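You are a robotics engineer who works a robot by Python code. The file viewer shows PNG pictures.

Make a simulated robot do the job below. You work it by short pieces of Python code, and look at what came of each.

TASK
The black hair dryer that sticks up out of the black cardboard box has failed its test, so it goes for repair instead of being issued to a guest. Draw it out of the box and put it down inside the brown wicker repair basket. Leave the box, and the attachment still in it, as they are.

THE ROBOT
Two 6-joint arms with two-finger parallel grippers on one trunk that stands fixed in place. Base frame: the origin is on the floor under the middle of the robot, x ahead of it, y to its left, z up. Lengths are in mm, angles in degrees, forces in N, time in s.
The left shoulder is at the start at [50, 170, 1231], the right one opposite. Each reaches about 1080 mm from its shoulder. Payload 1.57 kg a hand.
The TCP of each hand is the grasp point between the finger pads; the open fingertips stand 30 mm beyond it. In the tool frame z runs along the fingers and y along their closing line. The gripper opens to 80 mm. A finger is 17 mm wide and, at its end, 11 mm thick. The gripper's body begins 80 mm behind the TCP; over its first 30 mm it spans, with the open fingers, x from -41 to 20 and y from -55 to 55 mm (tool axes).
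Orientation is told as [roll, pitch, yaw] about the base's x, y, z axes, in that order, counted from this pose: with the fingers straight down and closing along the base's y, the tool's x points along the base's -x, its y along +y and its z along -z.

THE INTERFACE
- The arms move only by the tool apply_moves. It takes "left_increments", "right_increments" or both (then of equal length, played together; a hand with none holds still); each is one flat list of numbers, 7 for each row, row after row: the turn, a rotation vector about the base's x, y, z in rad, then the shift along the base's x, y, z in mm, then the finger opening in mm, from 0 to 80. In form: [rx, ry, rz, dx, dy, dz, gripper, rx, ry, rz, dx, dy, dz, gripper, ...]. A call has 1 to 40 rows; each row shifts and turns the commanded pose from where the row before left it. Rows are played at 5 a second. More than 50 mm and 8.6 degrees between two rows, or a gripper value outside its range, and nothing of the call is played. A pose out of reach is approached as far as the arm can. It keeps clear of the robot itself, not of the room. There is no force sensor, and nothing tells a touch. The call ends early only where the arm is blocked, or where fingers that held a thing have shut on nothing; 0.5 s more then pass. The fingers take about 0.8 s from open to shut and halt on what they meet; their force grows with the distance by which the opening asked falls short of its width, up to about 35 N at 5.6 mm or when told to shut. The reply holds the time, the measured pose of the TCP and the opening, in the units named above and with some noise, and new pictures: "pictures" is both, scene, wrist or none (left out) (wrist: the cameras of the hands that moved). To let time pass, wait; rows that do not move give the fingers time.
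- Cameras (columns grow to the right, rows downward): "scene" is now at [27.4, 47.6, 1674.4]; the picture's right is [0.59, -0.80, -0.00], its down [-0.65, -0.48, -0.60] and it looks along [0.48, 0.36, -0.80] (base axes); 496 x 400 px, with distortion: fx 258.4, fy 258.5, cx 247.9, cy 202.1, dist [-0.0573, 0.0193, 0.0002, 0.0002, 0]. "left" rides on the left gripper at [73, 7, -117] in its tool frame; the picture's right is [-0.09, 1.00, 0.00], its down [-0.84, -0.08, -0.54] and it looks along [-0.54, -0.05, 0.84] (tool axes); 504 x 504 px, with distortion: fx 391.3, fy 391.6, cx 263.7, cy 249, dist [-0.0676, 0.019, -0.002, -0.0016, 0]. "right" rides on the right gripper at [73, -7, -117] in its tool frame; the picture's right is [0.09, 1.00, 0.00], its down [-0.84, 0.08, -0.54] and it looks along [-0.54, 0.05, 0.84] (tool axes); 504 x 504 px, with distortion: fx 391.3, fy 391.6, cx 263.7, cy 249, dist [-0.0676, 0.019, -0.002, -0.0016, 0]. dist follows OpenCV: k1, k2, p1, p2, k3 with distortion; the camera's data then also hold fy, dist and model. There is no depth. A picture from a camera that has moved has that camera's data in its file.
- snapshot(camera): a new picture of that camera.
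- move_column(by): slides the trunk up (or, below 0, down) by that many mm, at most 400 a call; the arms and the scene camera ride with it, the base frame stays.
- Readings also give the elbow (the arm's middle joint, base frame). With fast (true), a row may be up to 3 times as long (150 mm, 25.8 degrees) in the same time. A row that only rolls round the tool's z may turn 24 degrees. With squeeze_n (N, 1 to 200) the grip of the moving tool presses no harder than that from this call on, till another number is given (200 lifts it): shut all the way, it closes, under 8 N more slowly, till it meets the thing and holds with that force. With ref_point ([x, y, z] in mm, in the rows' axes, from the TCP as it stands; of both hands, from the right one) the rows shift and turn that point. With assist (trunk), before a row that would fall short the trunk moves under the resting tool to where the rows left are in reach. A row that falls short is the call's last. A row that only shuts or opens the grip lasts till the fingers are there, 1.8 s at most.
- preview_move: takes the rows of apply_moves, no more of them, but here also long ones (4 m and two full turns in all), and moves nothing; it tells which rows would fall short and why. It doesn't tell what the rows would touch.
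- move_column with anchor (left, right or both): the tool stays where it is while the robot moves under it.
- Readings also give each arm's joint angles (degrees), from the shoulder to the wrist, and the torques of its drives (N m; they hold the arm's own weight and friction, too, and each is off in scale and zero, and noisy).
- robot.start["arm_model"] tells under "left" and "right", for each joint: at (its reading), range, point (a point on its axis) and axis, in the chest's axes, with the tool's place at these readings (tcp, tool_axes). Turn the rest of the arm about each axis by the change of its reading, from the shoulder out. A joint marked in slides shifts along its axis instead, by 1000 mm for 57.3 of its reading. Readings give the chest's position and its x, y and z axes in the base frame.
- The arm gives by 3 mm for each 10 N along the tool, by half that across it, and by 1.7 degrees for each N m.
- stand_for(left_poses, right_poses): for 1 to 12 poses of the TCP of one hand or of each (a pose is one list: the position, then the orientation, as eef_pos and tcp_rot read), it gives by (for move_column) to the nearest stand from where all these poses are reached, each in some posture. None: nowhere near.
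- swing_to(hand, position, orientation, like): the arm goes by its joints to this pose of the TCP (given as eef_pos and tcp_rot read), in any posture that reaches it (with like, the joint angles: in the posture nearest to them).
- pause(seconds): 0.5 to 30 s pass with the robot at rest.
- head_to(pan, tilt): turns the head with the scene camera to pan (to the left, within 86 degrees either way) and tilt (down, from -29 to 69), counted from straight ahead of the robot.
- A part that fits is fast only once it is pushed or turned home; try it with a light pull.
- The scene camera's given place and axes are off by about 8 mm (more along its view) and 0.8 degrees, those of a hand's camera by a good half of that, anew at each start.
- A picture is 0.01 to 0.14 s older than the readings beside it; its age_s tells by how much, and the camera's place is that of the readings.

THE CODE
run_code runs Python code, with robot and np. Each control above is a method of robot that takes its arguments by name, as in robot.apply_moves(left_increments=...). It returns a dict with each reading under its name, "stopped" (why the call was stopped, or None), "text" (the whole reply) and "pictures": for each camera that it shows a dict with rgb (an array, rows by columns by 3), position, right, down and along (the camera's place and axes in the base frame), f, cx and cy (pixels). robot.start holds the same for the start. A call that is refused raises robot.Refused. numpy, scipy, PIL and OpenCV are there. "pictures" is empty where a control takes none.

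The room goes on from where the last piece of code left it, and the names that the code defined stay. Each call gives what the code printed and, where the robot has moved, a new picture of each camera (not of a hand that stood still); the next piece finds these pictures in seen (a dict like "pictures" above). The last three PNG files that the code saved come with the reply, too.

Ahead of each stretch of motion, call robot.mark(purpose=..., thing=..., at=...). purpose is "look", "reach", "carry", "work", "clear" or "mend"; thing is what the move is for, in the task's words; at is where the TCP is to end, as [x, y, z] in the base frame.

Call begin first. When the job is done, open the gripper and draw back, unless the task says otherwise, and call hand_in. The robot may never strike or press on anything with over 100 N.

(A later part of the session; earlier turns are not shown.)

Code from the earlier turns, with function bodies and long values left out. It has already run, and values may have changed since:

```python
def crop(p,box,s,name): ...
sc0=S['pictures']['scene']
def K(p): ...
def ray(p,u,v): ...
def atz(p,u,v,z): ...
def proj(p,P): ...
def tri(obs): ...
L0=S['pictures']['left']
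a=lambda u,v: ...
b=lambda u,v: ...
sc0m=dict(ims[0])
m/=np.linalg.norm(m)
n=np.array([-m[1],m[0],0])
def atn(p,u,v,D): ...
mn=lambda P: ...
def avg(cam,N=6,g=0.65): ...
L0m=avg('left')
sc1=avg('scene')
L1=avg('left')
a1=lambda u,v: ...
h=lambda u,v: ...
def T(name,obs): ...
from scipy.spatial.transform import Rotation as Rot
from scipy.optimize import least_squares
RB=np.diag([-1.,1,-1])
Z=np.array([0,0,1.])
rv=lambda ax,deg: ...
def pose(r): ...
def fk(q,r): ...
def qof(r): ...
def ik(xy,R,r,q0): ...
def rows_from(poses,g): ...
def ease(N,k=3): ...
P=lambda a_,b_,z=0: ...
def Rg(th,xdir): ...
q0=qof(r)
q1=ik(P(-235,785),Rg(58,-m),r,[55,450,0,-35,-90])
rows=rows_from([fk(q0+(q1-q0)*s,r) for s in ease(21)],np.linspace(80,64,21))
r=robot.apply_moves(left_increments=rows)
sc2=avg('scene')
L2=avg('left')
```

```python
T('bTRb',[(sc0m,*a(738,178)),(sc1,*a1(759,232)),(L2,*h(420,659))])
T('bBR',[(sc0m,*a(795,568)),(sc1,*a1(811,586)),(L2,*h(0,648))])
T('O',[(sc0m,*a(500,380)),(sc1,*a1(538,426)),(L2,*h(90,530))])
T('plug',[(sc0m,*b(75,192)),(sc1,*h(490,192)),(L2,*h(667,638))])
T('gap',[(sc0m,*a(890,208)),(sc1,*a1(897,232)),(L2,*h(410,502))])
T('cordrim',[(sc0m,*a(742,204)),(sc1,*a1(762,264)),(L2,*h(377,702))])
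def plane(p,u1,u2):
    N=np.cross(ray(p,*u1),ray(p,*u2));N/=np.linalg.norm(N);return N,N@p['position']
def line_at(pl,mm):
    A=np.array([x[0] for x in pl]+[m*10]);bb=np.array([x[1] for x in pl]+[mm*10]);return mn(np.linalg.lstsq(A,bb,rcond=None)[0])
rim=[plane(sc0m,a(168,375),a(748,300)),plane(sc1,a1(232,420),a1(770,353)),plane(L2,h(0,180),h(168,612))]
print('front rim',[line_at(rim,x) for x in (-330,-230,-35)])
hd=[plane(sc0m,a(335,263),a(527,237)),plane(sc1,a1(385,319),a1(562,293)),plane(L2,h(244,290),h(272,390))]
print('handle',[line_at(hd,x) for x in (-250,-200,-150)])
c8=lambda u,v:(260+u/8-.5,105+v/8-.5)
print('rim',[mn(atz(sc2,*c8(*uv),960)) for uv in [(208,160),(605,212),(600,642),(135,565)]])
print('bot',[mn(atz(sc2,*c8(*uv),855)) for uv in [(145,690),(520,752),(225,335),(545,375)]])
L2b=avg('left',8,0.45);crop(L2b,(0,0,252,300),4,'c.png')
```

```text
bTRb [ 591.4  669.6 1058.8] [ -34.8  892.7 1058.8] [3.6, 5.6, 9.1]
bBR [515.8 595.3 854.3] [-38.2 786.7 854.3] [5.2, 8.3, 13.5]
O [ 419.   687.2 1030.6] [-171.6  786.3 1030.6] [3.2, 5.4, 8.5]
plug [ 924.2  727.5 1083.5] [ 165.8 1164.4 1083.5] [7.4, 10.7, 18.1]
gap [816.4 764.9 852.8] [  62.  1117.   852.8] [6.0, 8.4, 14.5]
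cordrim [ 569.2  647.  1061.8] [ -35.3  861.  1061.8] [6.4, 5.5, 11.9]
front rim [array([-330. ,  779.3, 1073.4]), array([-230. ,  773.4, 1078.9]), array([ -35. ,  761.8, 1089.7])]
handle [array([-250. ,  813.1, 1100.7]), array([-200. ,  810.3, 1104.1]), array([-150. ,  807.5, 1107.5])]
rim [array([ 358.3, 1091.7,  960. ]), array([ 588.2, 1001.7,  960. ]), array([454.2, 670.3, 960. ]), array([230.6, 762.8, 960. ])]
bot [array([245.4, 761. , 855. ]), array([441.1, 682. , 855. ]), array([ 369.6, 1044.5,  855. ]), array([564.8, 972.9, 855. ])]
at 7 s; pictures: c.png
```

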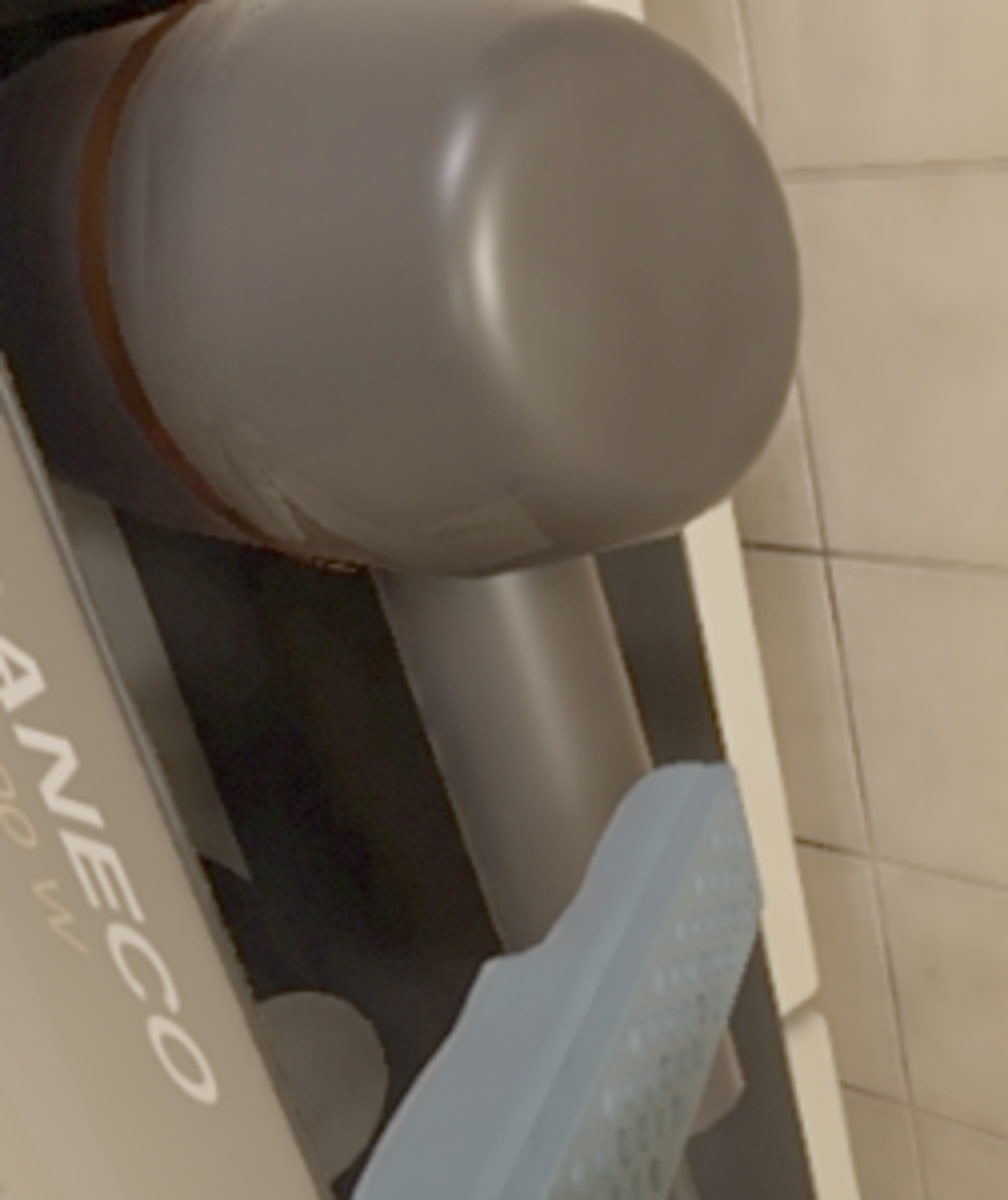

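```python
for p in (sc0,sc0m,sc1,sc2): p['cam']=0
for p in (L0,L0m,L1,L2): p['cam']=1
OBS=dict(
bTRb=[(sc0m,*a(738,178)),(sc1,*a1(759,232)),(L2,*h(420,659))],
bBR=[(sc0m,*a(795,568)),(sc1,*a1(811,586)),(L2,*h(0,648))],
O=[(sc0m,*a(500,380)),(sc1,*a1(538,426)),(L2,*h(90,530))],
plug=[(sc0m,*b(75,192)),(sc1,*h(490,192)),(L2,*h(667,638))],
gap=[(sc0m,*a(890,208)),(sc1,*a1(897,232)),(L2,*h(410,502))],
cordrim=[(sc0m,*a(742,204)),(sc1,*a1(762,264)),(L2,*h(377,702))],
mFR=[(sc0m,*h(782,428)),(sc1,*h(763,452)),(L1,*h(25,245))],
sockTL=[(sc0m,*b(120,133)),(L2,*h(727,596))],
)
OBS.pop('sockTL')
OBS['sockR']=[(sc0m,*b(120,133)),(L2,*h(721,669))]
def corr(p,x):
    e=x[6*p['cam']:6*p['cam']+6];A=np.stack([p['right'],p['down'],p['along']],1)
    B=A@Rot.from_rotvec(np.radians(e[3:])).as_matrix();q=dict(p)
    q['position']=p['position']+A@e[:3];q['right'],q['down'],q['along']=B.T;return q
sig=np.array([4,4,7,.5,.5,.5,2.5,2.5,4,.3,.3,.3])
def BA(OBS):
    names=list(OBS)
    def f(x):
        o=[x[:12]/sig]
        for i,k in enumerate(names):
            for p,u,v in OBS[k]: o.append((proj(corr(p,x),x[12+3*i:15+3*i])[0]-[u,v])/(0.5 if p['cam']==0 else 1.0))
        return np.concatenate(o)
    s=least_squares(f,np.r_[np.zeros(12),np.concatenate([tri(OBS[k])[0] for k in names])],loss='soft_l1')
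    print(s.x[:12].round(2).tolist(),s.cost,np.abs(s.fun[12:]).max())
    for i,k in enumerate(names): print(k,mn(s.x[12+3*i:15+3*i]))
    return s.x[:12]
X=BA(OBS);C=lambda p:corr(p,X)
rim=[plane(C(sc0m),a(168,375),a(748,300)),plane(C(sc1),a1(232,420),a1(770,353)),plane(C(L2),h(0,180),h(168,612))]
print('front rim',[line_at(rim,x) for x in (-330,-230,-35)])
hd=[plane(C(sc0m),a(335,263),a(527,237)),plane(C(sc1),a1(385,319),a1(562,293)),plane(C(L2),h(244,290),h(272,390))]
print('handle',[line_at(hd,x) for x in (-250,-200,-150)])
```

```text
[-0.38, 0.56, -1.3, -0.89, -0.12, 0.54, 0.0, -0.03, 0.69, 0.05, 0.2, -0.15] 7.152470245919931 1.5967227094649843
bTRb [ -35.6  888.5 1051.2]
bBR [-39.7 782.3 840.5]
O [-172.7  784.2 1020.8]
plug [ 165.  1156.2 1073.3]
gap [  61.5 1112.4  840.2]
cordrim [ -36.2  856.4 1052.8]
mFR [627.5 492.5 834. ]
sockR [ 210.9 1183.5 1110.8]
front rim [array([-330. ,  790.7, 1049.3]), array([-230. ,  786.5, 1051.8]), array([ -35. ,  778.3, 1056.8])]
handle [array([-250. ,  840.4, 1063.9]), array([-200. ,  839.4, 1065.1]), array([-150. ,  838.4, 1066.4])]
at 7 s; pictures: none, as the robot has not moved
```

```python
robot.mark(purpose='reach',thing='black hair dryer',at=[373,731,1153])
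r=robot.move_column(by=-50);print(r['left_eef_pos'],r['left_tcp_rot'],r['chest position'])
L3=avg('left',8,0.5);L3['cam']=1;L2b['cam']=1
crop(L2b,(0,0,504,504),2,'b.png');crop(L3,(0,0,504,504),2,'c.png')
```

```text
[373.5, 730.6, 1153.1] [58.0, 0.0, -43.8] [2.2, 1.9, 1269.7]
at 9 s; pictures: scene, right, left, b.png, c.png
```

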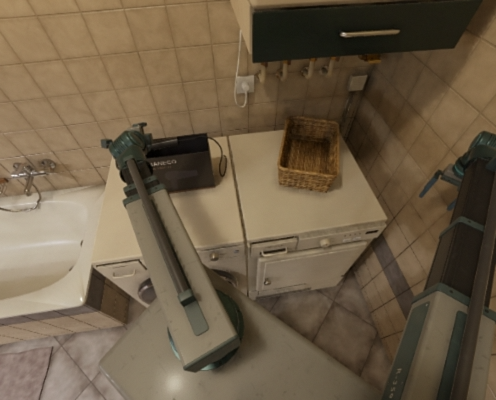

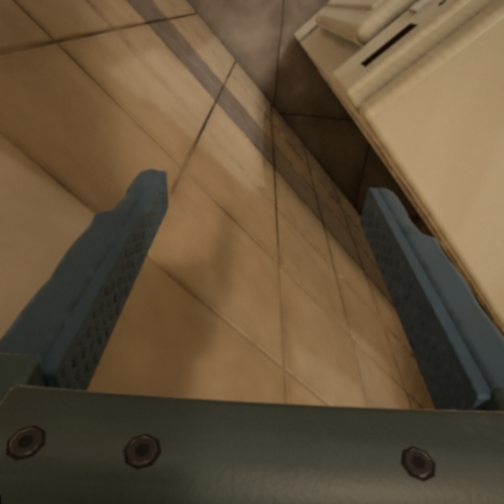

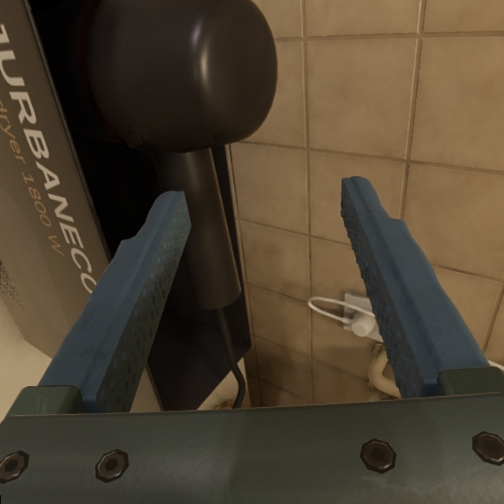

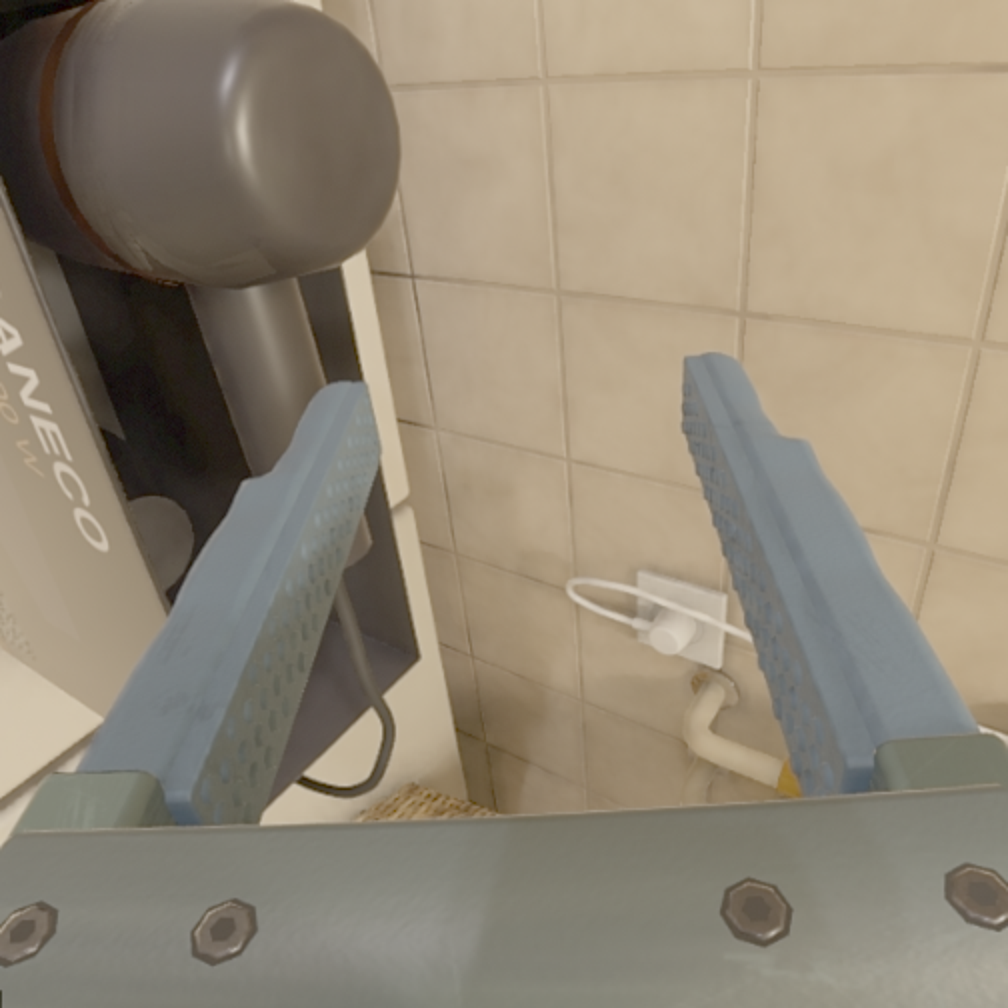

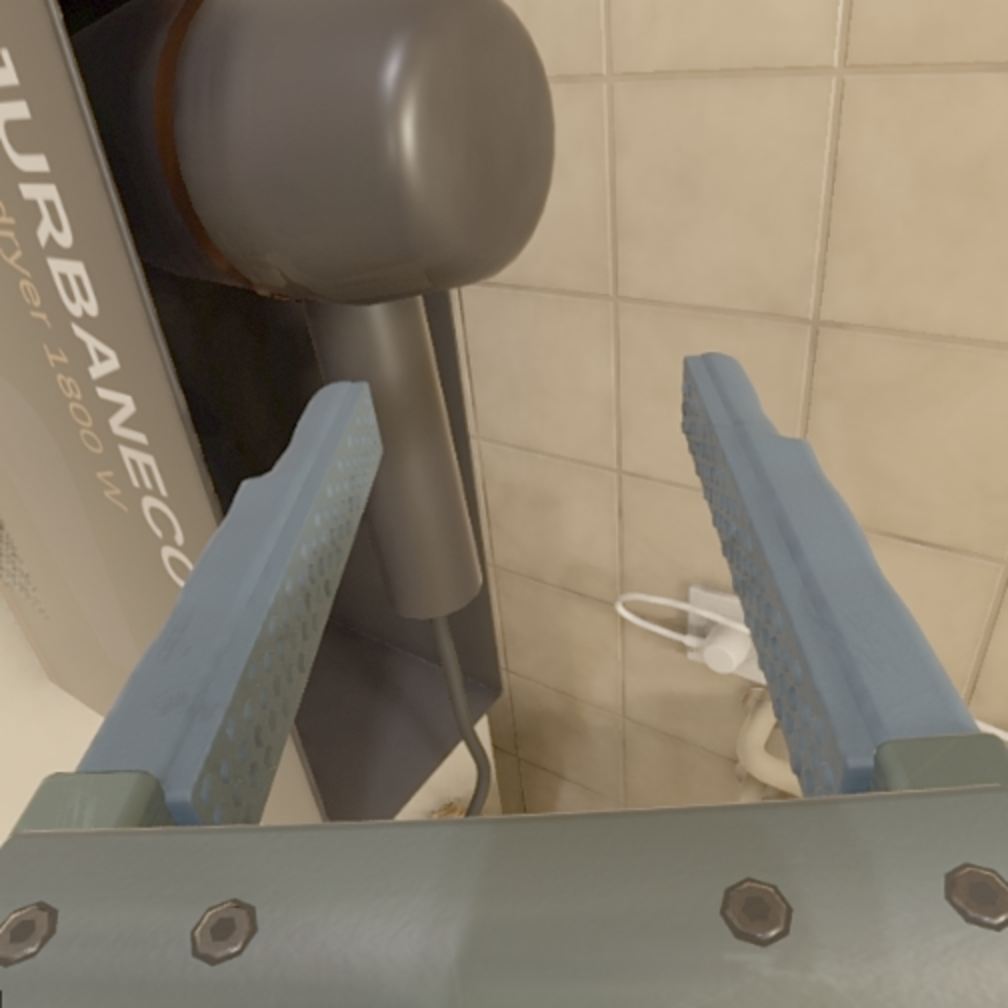

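```python
OBS['bTRb'].append((L3,*h(502,692)));OBS['bBR'].append((L3,*h(49,680)));OBS['plug'].append((L3,*h(721,657)))
OBS['cordrim'].append((L3,*h(467,730)))
OBS['tile1']=[(L2,*h(543,78)),(L3,*h(607,75))];OBS['tile2']=[(L2,*h(743,315)),(L3,*h(816,323))];OBS['tile3']=[(L2,*h(568,460)),(L3,*h(619,469))]
OBS['hendc']=[(L2,*h(371,543)),(L3,*h(482,582))]
X=BA(OBS)
rim=[plane(C(L2),h(0,180),h(168,612)),plane(C(L3),h(56,0),h(327,818))]
print('front rim',[line_at(rim,x) for x in (-330,-230,-35)])
rimb=[plane(C(L2),h(341,265),h(420,659)),plane(C(L3),h(448,292),h(502,692))]
print('back rim',[line_at(rimb,x) for x in (-330,-230,-35)])
q4=lambda u,v:(u/4-.5,v/4-.5)
sil=[(L2,q4(373,573)),(L2,q4(503,950)),(L2,q4(594,556)),(L2,q4(653,768)),(L2,q4(742,1080)),(L3,h(304,305)),(L3,h(326,382)),(L3,h(372,535)),(L3,h(391,605)),(L3,h(422,298)),(L3,h(481,578))]
def dist(p,uv,A,d):
    N=np.cross(ray(p,*uv),d);return abs((A-p['position'])@N)/np.linalg.norm(N)
s=least_squares(lambda x:[dist(C(p),uv,P(-230,x[0],x[1]),P(1,x[2],x[3]))-x[4] for p,uv in sil],[840,1070,0,0,16]);print('handle',s.x.round(3).tolist(),s.fun)
HX=s.x
silb=[(L2,h(175,280)),(L2,h(245,287)),(L2,h(190,-8)),(L3,h(300,299)),(L3,h(370,304))]
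for p,uv in silb: print(mn(atn(C(p),*uv,HX[0])))
ring=[(L2,h(46,120)),(L2,h(78,5)),(L2,h(75,215)),(L2,h(120,263)),(L3,h(164,110)),(L3,h(190,5)),(L3,h(195,225)),(L3,h(235,277))]
s=least_squares(lambda x:[np.linalg.norm(mn(atz(C(p),*uv,x[2]))[:2]-x[:2])-x[3] for p,uv in ring],[-290,840,1050,40]);print('ring',s.x,s.fun)
```

```text
[-0.69, 0.35, -1.37, -0.85, -0.13, 0.65, -0.06, 0.07, 0.77, 0.06, 0.32, -0.15] 13.24303997786963 2.5430709799702527
bTRb [ -35.4  889.3 1052.1]
bBR [-39.6 782.9 842.2]
O [-172.8  784.4 1021.9]
plug [ 165.8 1156.2 1073.1]
gap [  61.9 1113.5  841.1]
cordrim [ -36.   859.9 1052.1]
mFR [627.8 493.  832.7]
sockR [ 211.8 1184.8 1111.6]
tile1 [-263.3 1213.   951.3]
tile2 [-113.  1199.6 1107.2]
tile3 [  37.1 1200.5  957.2]
hendc [-143.7  848.8 1084.5]
front rim [array([-330. ,  795.4, 1039.1]), array([-230. ,  789.1, 1046.8]), array([ -35. ,  776.6, 1061.8])]
back rim [array([-330. ,  906.4, 1041.6]), array([-230. ,  901.7, 1044.3]), array([ -35. ,  892.6, 1049.6])]
handle [841.547, 1063.935, -0.013, 0.075, 16.141] [ 0.   0.6  0.4  0.2 -0.   0.1  0.1 -0.6 -0.2 -0.2 -0.3]
[-240.7  841.5 1027.8]
[-241.4  841.5 1063.9]
[-319.9  841.5 1074.3]
[-239.   841.5 1036.8]
[-240.4  841.5 1065.2]
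ring [-281.9  848.8 1048.1   44.2] [-0.2  0.5  0.2 -0.5  0.1 -0.6  0.1  0.3]
at 9 s; pictures: none, as the robot has not moved
```

```python
pT,RT=pose(r)
def intool(p,uv,x,pT,RT):
    o=RT.T@(p['position']-pT);d=RT.T@ray(p,*uv);return o+d*(x-o[0])/d[0]
for uv in [(366,383),(325,385),(300,425),(270,475),(243,481),(228,515),(150,660),(88,765),(190,795),(686,358),(722,354),(808,440),(870,540),(975,730),(845,760)]:
    print(uv,intool(L3,h(*uv),8.5,pT,RT),intool(C(L3),h(*uv),8.5,pT,RT))
sc3=avg('scene');sc3['cam']=0
crop(sc3,(85,105,235,215),7,'a.png');crop(sc3,(396,120,496,230),8,'b.png')
```

```text
(366, 383) [  8.5 -36.3  33.3] [  8.5 -35.2  32.7]
(325, 385) [  8.5 -45.4  34.1] [  8.5 -44.1  33.5]
(300, 425) [  8.5 -46.2  15.7] [  8.5 -45.   15.3]
(270, 475) [  8.5 -46.8  -3. ] [  8.5 -45.7  -3.3]
(243, 481) [  8.5 -51.3  -4.3] [  8.5 -50.1  -4.7]
(228, 515) [  8.5 -50.4 -15. ] [  8.5 -49.3 -15.2]
(150, 660) [  8.5 -49.8 -48.1] [  8.5 -48.8 -48. ]
(88, 765) [  8.5 -50.2 -64.4] [  8.5 -49.2 -64.2]
(190, 795) [  8.5 -36.8 -68.9] [  8.5 -36.  -68.6]
(686, 358) [ 8.5 31.  32.5] [ 8.5 31.7 32.5]
(722, 354) [ 8.5 38.6 33.1] [ 8.5 39.3 33.2]
(808, 440) [ 8.5 45.  -5.3] [ 8.5 45.5 -5.1]
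(870, 540) [  8.5  45.  -33.8] [  8.5  45.4 -33.5]
(975, 730) [  8.5  44.  -66.8] [  8.5  44.2 -66.4]
(845, 760) [  8.5  29.9 -69.1] [  8.5  30.1 -68.8]
at 9 s; pictures: a.png, b.png
```

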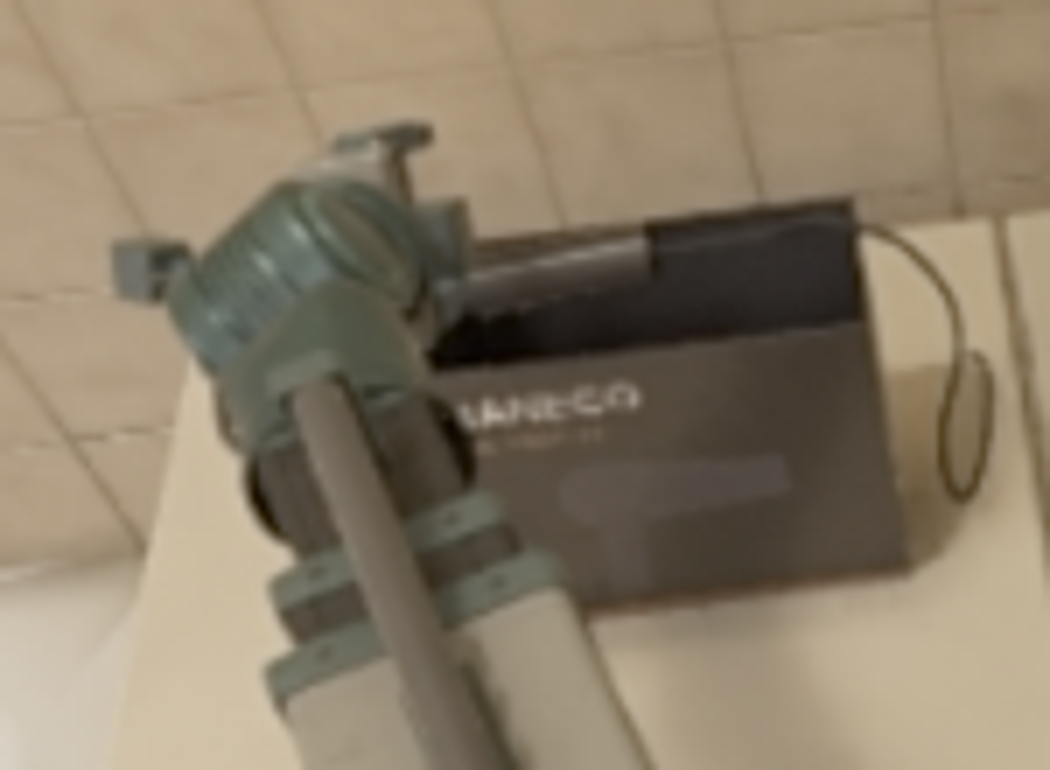

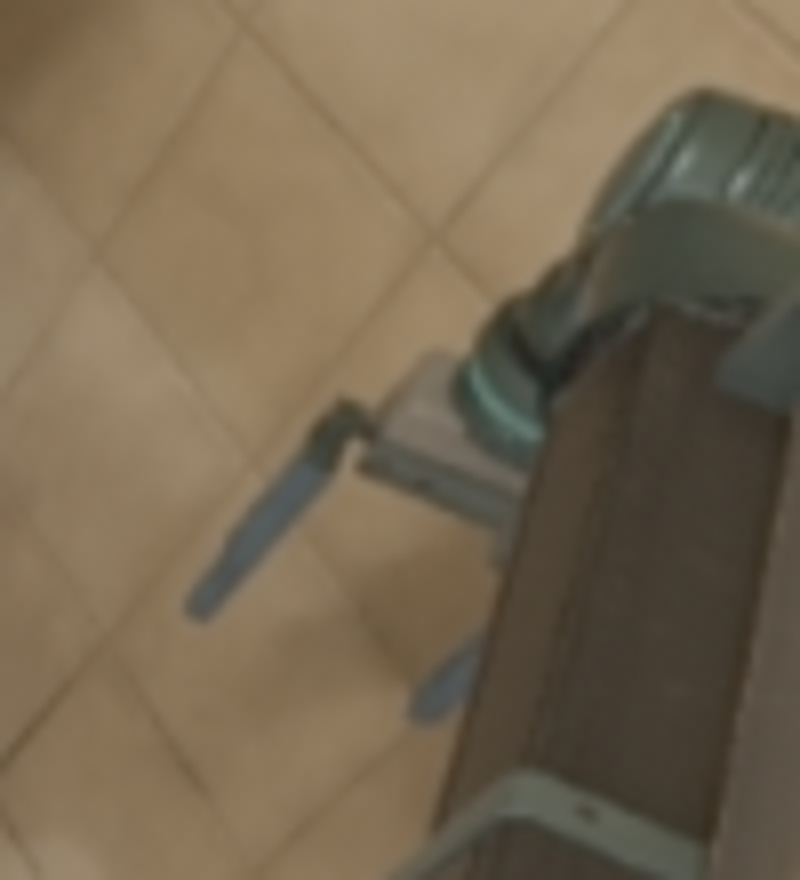

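```python
hx=-P(1,0.005,0.04)
def go(xy,R,N,w0,w1,k=2,**kw):
    global r
    q0=qof(r);q0=ik(pose(r)[0],pose(r)[1],r,q0);q1=ik(xy,R,r,q0)
    rows=rows_from([fk(q0+(q1-q0)*s,r) for s in ease(N,k)],np.linspace(w0,w1,N))
    t=robot.preview_move(left_increments=rows)['text']
    if 'every row' not in t: print(t);return
    r=robot.apply_moves(left_increments=rows,**kw);rep()
def rep(): print(r['stopped'],'tcp',mn(pose(r)[0]),r['left_tcp_rot'],'w',r['left_width'],'chest',r['chest position'][2],'q',r['left_joint angles'],'tq',r['left_joint torques'])
robot.mark(purpose='reach',thing='black hair dryer',at=[float(x) for x in P(-224,800,1097)])
go(P(-224,800),Rg(65,hx),4,48,48)
r=robot.move_column(by=-80);rep()
L4=avg('left',8,0.5);L4['cam']=1;crop(L4,(0,0,504,504),2,'c.png')
```

```text
max step 2.5 10.0
None tcp [-223.   799.2 1175.8] [64.9, -2.1, -43.3] w 47.9 chest 1269.7 q [64.4, 0.0, 1.0, 2.7, 34.5, -30.8, -126.3] tq [0.4, 0.06, -0.06, 0.01, 0.26, 0.63, -0.02]
None tcp [-224.3  800.7 1097.1] [65.0, -2.1, -43.4] w 47.9 chest 1190.4 q [64.5, 0.0, 1.0, 2.7, 34.7, -30.8, -126.5] tq [-0.25, 0.04, 0.14, 0.2, 0.17, 0.58, 0.03]
at 12 s; pictures: scene, right, left, c.png
```

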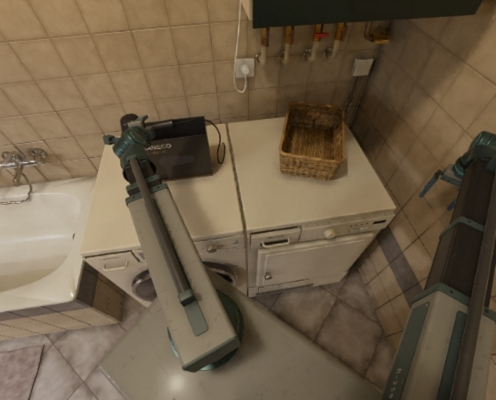

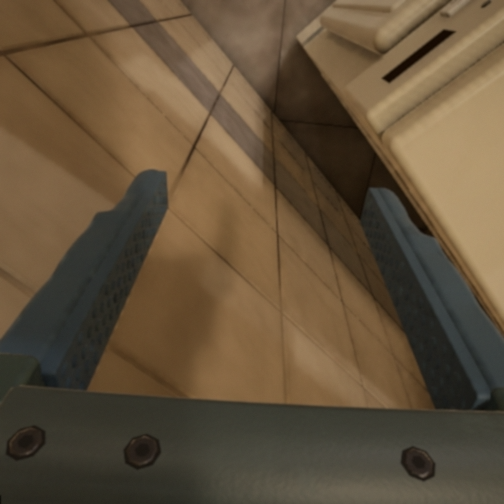

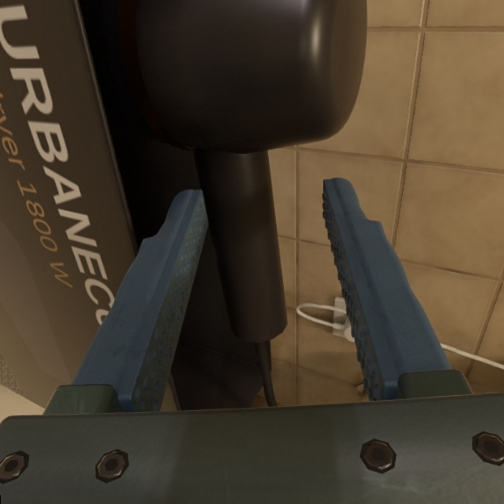

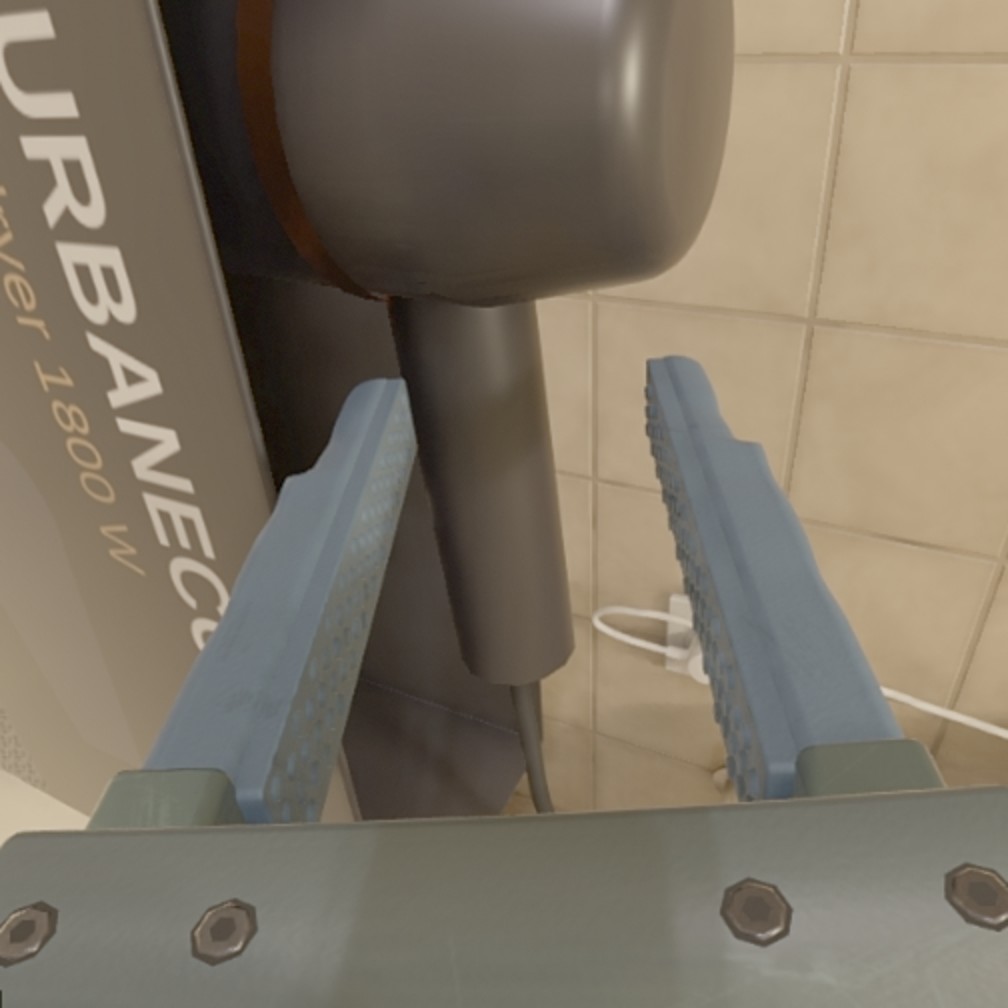

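```python
pT,RT=pose(r);pT4,RT4=pT,RT
OBS['tile2'].append((L4,*h(813,322)));OBS['tile3'].append((L4,*h(595,477)));OBS['hendc'].append((L4,*h(573,650)))
OBS['tile4']=[(L2,*h(754,73)),(L3,*h(841,71)),(L4,*h(845,59))]
OBS['W']=[(L2,*h(42,474)),(L3,*h(126,510)),(L4,*h(144,575))]
OBS['Atop']=[(L2,*h(20,342)),(L3,*h(113,343)),(L4,*h(163,352))]
def BA2(OBS):
    names=list(OBS)
    def f(x):
        o=[x[:12]/sig]
        for i,k in enumerate(names):
            for p,u,v in OBS[k]: o.append((proj(corr(p,x),x[12+3*i:15+3*i])[0]-[u,v])/(0.7 if p['cam']==0 else 1.0))
        c4=corr(L4,x)
        for u1,u2 in [((402,380),(649,361)),((286,478),(760,443)),((262,790),(768,765))]:
            o.append([(intool(c4,h(*u1),8.5,pT4,RT4)[1]+intool(c4,h(*u2),8.5,pT4,RT4)[1])/1.5])
        return np.concatenate(o)
    s=least_squares(f,np.r_[np.zeros(12),np.concatenate([tri(OBS[k])[0] for k in names])],loss='soft_l1')
    print(s.x[:12].round(2).tolist(),s.cost,np.abs(s.fun[12:]).max(),s.fun[-3:])
    for i,k in enumerate(names): print(k,mn(s.x[12+3*i:15+3*i]))
    return s.x[:12]
print(RT.T@(L4['position']-pT))
pT4=L4['position']-RT4@np.array([73,7,-117.])
X=BA2(OBS)
rim=[plane(C(L2),h(0,180),h(168,612)),plane(C(L3),h(56,0),h(327,818)),plane(C(L4),h(157,0),h(360,818))]
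print('front rim',[line_at(rim,x) for x in (-330,-230,-35)])
sil4=sil+[(L4,h(388,305)),(L4,h(433,510)),(L4,h(465,660)),(L4,h(535,305)),(L4,h(573,645))]
s=least_squares(lambda x:[dist(C(p),uv,P(-226,x[0],x[1]),P(1,x[2],x[3]))-x[4] for p,uv in sil4],[840,1070,0,0,16]);print('handle',s.x.round(3).tolist(),s.fun)
HX=s.x
for p,uv in silb+[(L4,h(490,306)),(L4,h(385,299))]: print(mn(atn(C(p),*uv,HX[0])))
```

```text
[  72.9    5.  -118.7]
[-0.25, -0.03, -1.27, -0.97, -0.05, 0.56, 0.08, 0.03, 1.1, -0.03, 0.04, -0.23] 35.626315084847185 9.081969601522815 [ 0.6 -0.2 -0.5]
bTRb [ -34.   888.9 1050.3]
bBR [-38.5 781.  839.8]
O [-171.6  784.  1019.2]
plug [ 167.  1154.8 1069.8]
gap [  63.3 1112.1  838. ]
cordrim [ -34.8  859.2 1050.3]
mFR [629.8 491.4 832.8]
sockR [ 212.8 1183.8 1109.1]
tile1 [-262.6 1210.3  949.4]
tile2 [-111.2 1199.7 1104.2]
tile3 [  37.9 1198.2  954.5]
hendc [-142.2  848.1 1083.1]
tile4 [-260.7 1210.1 1100.9]
W [-188.8  783.  1002.6]
Atop [-245.1  786.7 1028.8]
front rim [array([-330. ,  790.7, 1046.4]), array([-230. ,  787.3, 1047.9]), array([ -35. ,  780.7, 1050.8])]
handle [841.698, 1062.053, -0.016, 0.08, 16.105] [ 0.3  0.9  0.4  0.2 -0.2 -0.1 -0.1 -0.6 -0.2  0.2 -0.1  0.3 -0.2 -0.3
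 -0.2 -0.4]
[-240.   841.7 1025. ]
[-240.7  841.7 1061.7]
[-319.7  841.7 1072.4]
[-238.4  841.7 1034.9]
[-239.8  841.7 1063.6]
[-239.2  841.7 1067.9]
[-238.1  841.7 1040. ]
at 12 s; pictures: none, as the robot has not moved
```

```python
ss=[robot.snapshot(camera='left') for i in range(10)]
print([k for k in ss[0]])
if 'left_eef_pos' in ss[0]:
    print(mn(np.mean([s_['left_eef_pos'] for s_ in ss],0)),np.std([s_['left_eef_pos'] for s_ in ss],0),mn(pT4))
hx=-P(1,-0.016,0.08);Hc=P(-226,841.7,1062.0)
Rgr=Rg(54.8,hx);tg=Hc-3*Rgr[:,2];print(mn(tg))
robot.mark(purpose='reach',thing='black hair dryer',at=[float(x) for x in tg])
go(tg,Rgr,6,48,48)
L5=avg('left',8,0.5);L5['cam']=1;crop(L5,(0,0,504,504),2,'c.png')
```

```text
['stopped', 'text', 'taken', 'pictures']
[-226.2  839.3 1063.7]
max step 2.7 13.0
None tcp [-227.   839.7 1062.9] [54.8, -4.9, -44.5] w 47.9 chest 1190.4 q [63.9, 0.0, 2.8, 4.4, 28.0, -40.4, -118.9] tq [0.37, 0.06, 0.02, -0.02, 0.19, 0.53, 0.01]
at 13 s; pictures: scene, left, c.png
```

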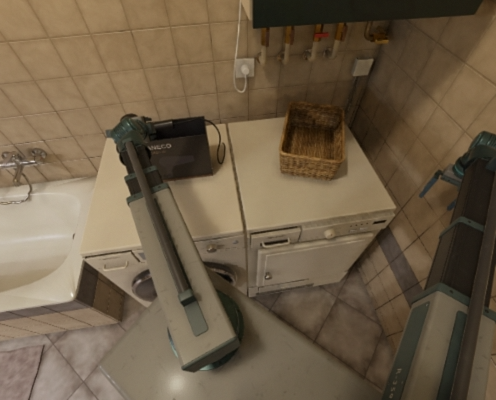

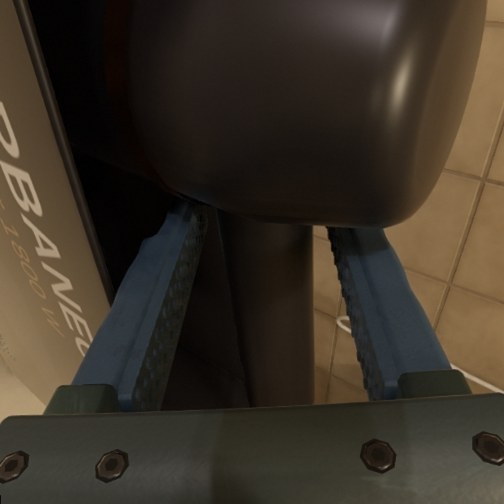

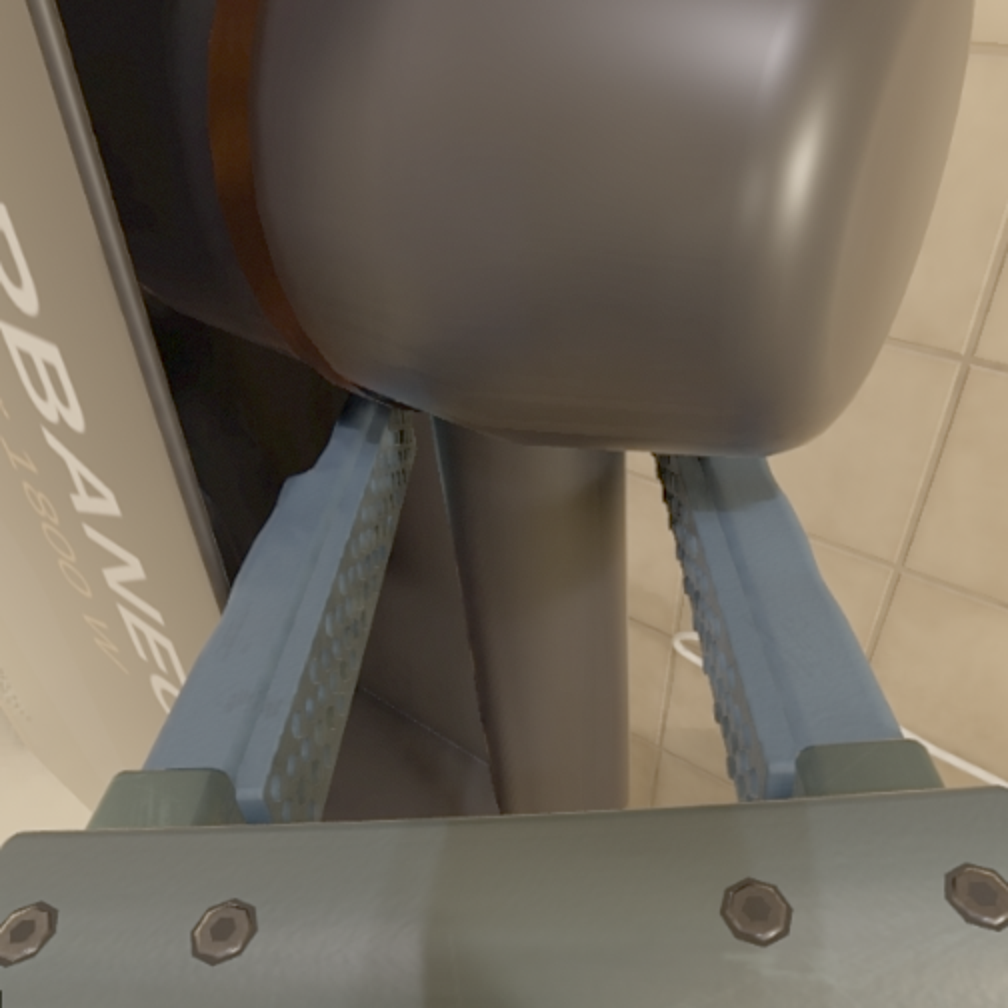

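```python
r=robot.apply_moves(left_increments=[0,0,0,0,0,0,0]);rep()
L6=avg('left',6,0.5);L6['cam']=1;crop(L6,(0,0,504,504),2,'b.png')
pG,RG=pose(r)
robot.mark(purpose='carry',thing='black hair dryer',at=[float(x) for x in pG+60*Z])
r=robot.move_column(by=60);rep()
L7=avg('left',6,0.5);L7['cam']=1;crop(L7,(0,0,504,504),2,'c.png')
sc4=avg('scene');crop(sc4,(85,100,235,210),7,'a.png')
```

```text
None tcp [-226.6  839.5 1063.4] [54.9, -4.8, -44.4] w 32.6 chest 1190.4 q [63.9, 0.0, 2.8, 4.4, 27.9, -40.3, -118.9] tq [0.02, 0.05, -0.8, -0.7, -0.08, -0.11, 0.1]
None tcp [-227.3  839.7 1123.8] [55.0, -4.8, -44.5] w 32.6 chest 1249.3 q [63.9, 0.0, 2.7, 4.4, 28.0, -40.2, -119.0] tq [-0.4, 0.04, -0.26, -0.27, 0.34, 1.22, -0.15]
at 16 s; pictures: scene, right, left, b.png, c.png, a.png
```

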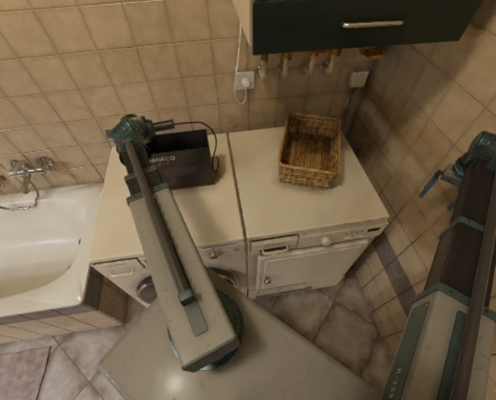

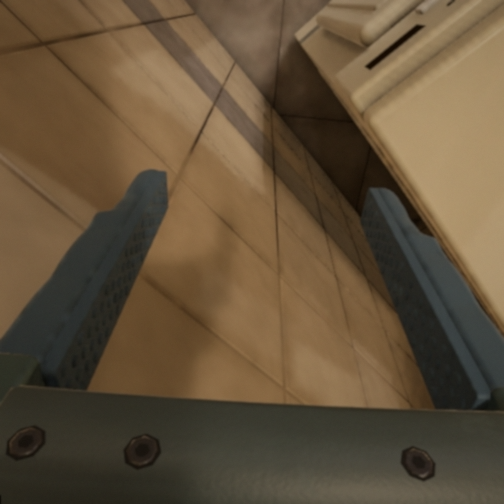

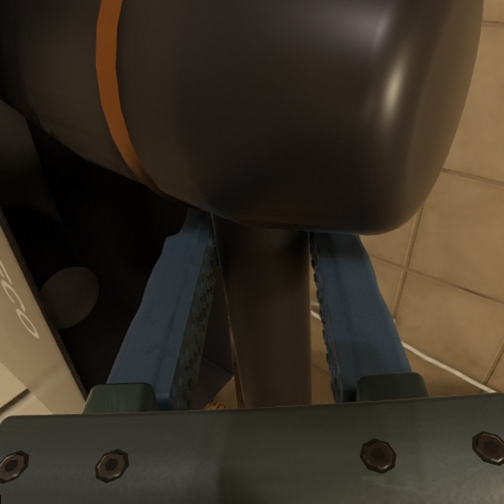

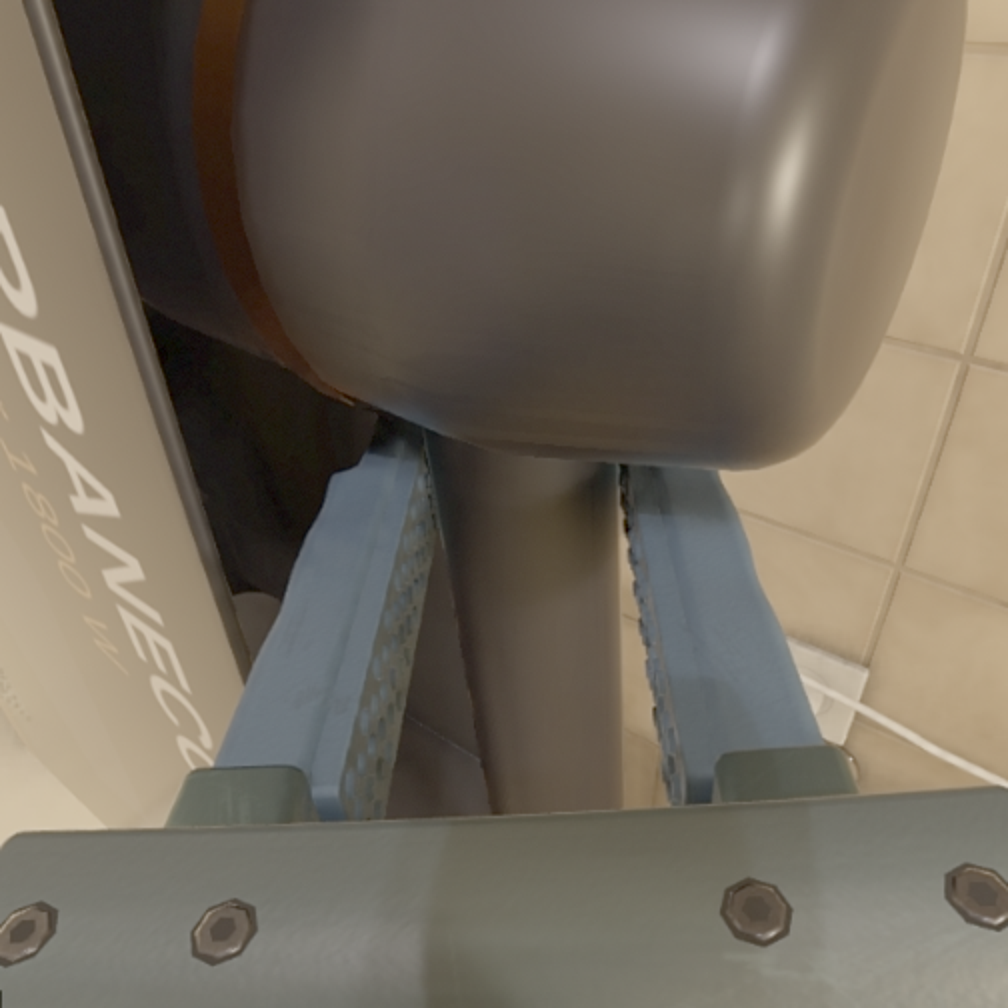

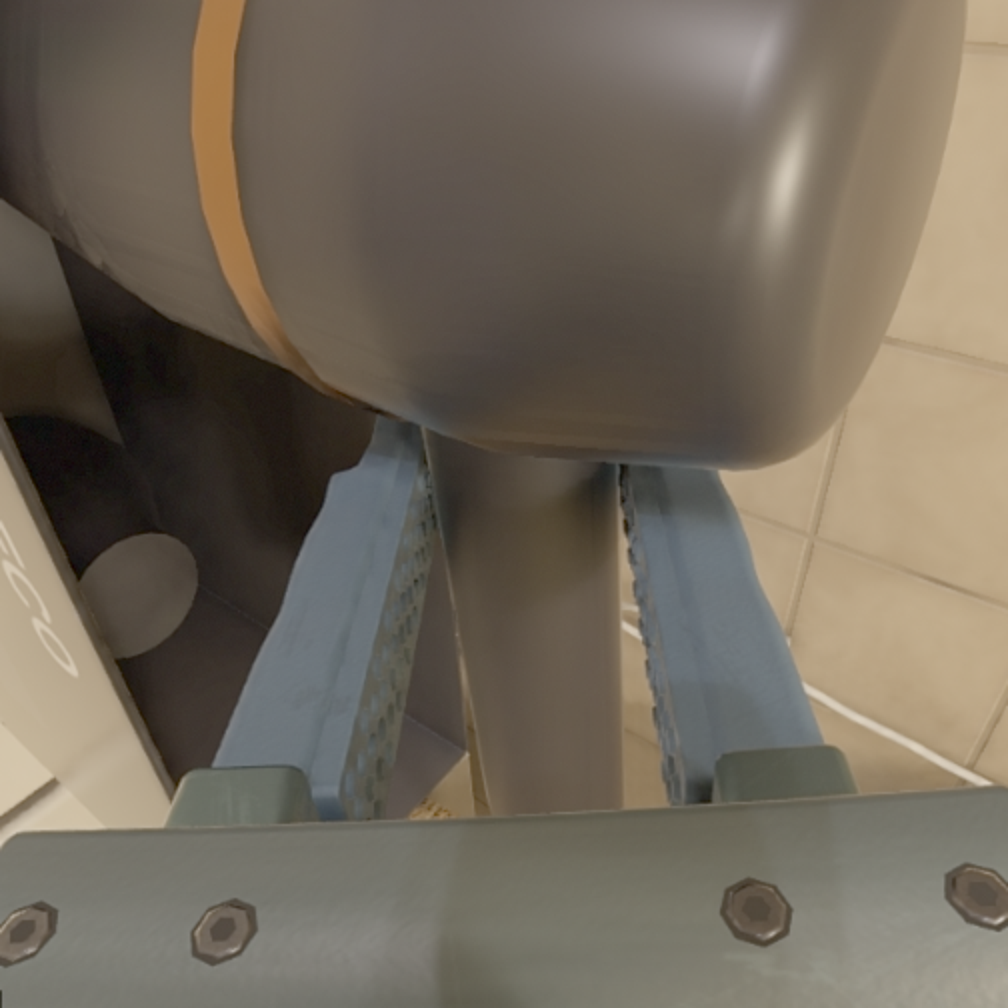

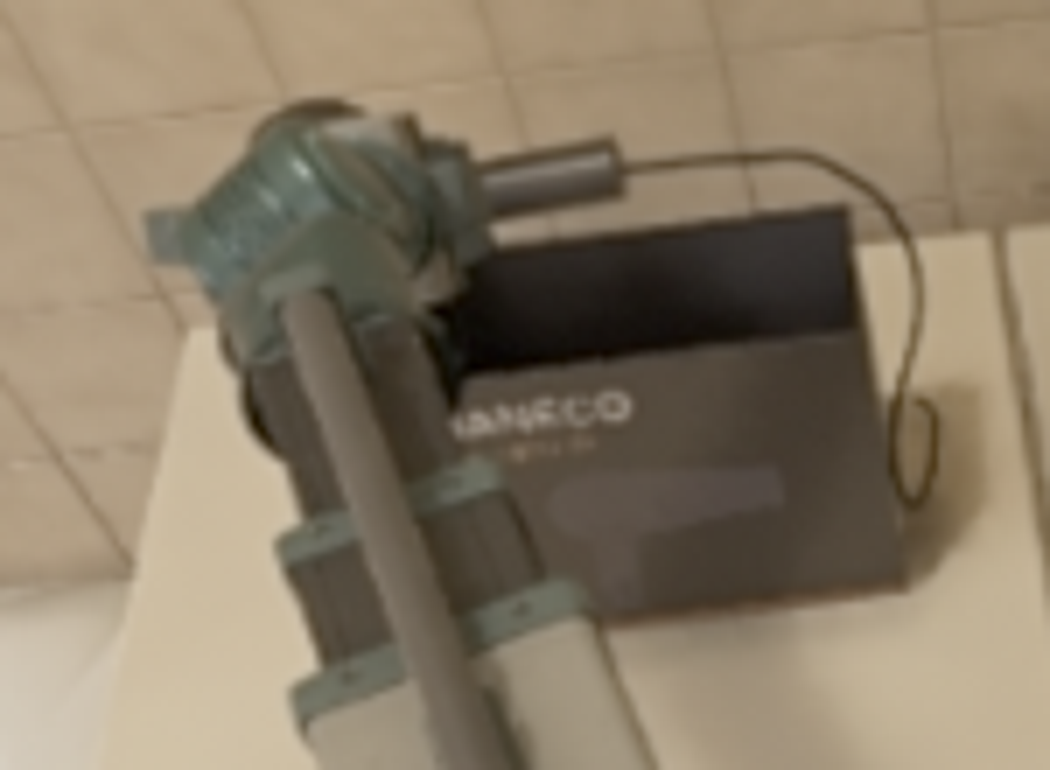

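```python
for z in (1370,1420,1460,1510):
    print(z,proj(sc1,[[790,-170,z],[835,-210,z],[835,-130,z],[600,-170,z]]).tolist())
crop(sc2,(346,0,496,200),5,'a.png')
```

```text
1370 [[505.63362489753, 139.30125853084306], [525.8986751621385, 136.1257014231478], [489.4760033962608, 124.05835522990675], [497.4182425170436, 187.3938262205989]]
1420 [[523.3893985192005, 121.88059092522322], [545.2656304773851, 118.60852294163438], [504.9433267030048, 106.73554437953865], [517.7511526053593, 170.56180903077788]]
1460 [[539.8751195631964, 105.97763942206278], [563.4478152874103, 102.5346000082925], [519.1066654344748, 91.07655185780887], [536.9246232727612, 154.92457433712093]]
1510 [[564.5034355783018, 82.82097816828521], [591.0341282132914, 78.92051793717914], [539.864768525209, 68.57814806029148], [566.1284173300157, 131.71974527028516]]
at 16 s; pictures: a.png
```

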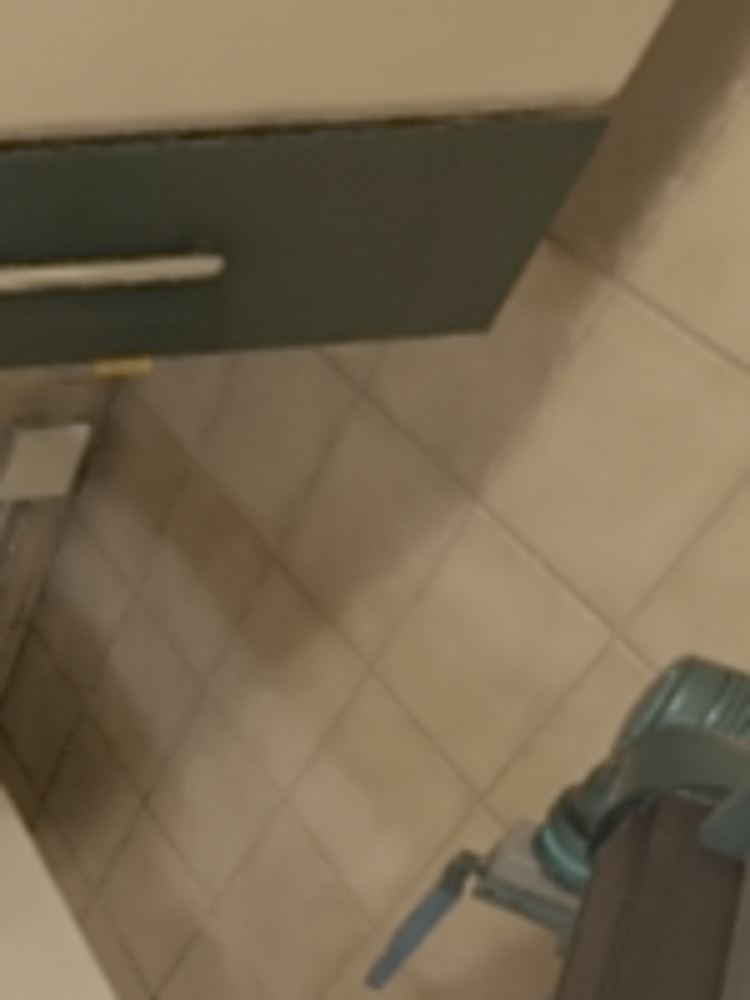

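```python
robot.mark(purpose='look',thing='room above the arms and the repair basket',at=[float(x) for x in pose(r)[0]])
r=robot.head_to(pan=21,tilt=46)
p=r['pictures']['scene'];print(proj(p,[[790,-170,1510],[835,-210,1510]]))
```

```text
[[446.   65.6]
 [461.5  62. ]]
at 17 s; pictures: scene
```

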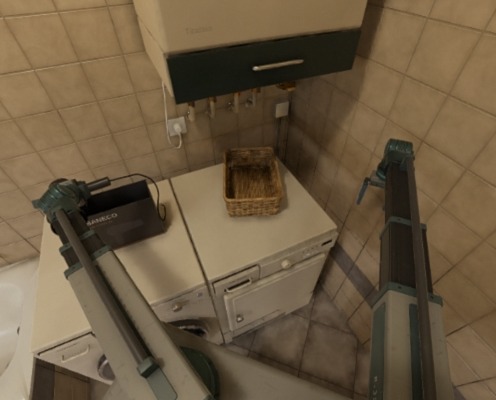

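```python
sc5=avg('scene',8);sc5['cam']=0
robot.mark(purpose='carry',thing='black hair dryer',at=[float(x) for x in pG+270*Z])
r=robot.move_column(by=210);rep()
L8=avg('left',6,0.5);L8['cam']=1;crop(L8,(0,0,504,504),2,'c.png')
sc6=avg('scene',8);sc6['cam']=0;crop(sc6,(25,160,195,290),6,'a.png');crop(sc5,(205,135,305,230),10,'b.png')
```

```text
None tcp [-225.8  839.6 1333.5] [54.9, -4.6, -44.4] w 32.6 chest 1460.0 q [63.9, 0.0, 2.7, 4.4, 27.9, -40.3, -119.0] tq [0.21, 0.04, -0.28, 0.16, 0.43, 1.22, -0.13]
at 20 s; pictures: scene, right, left, c.png, a.png, b.png
```

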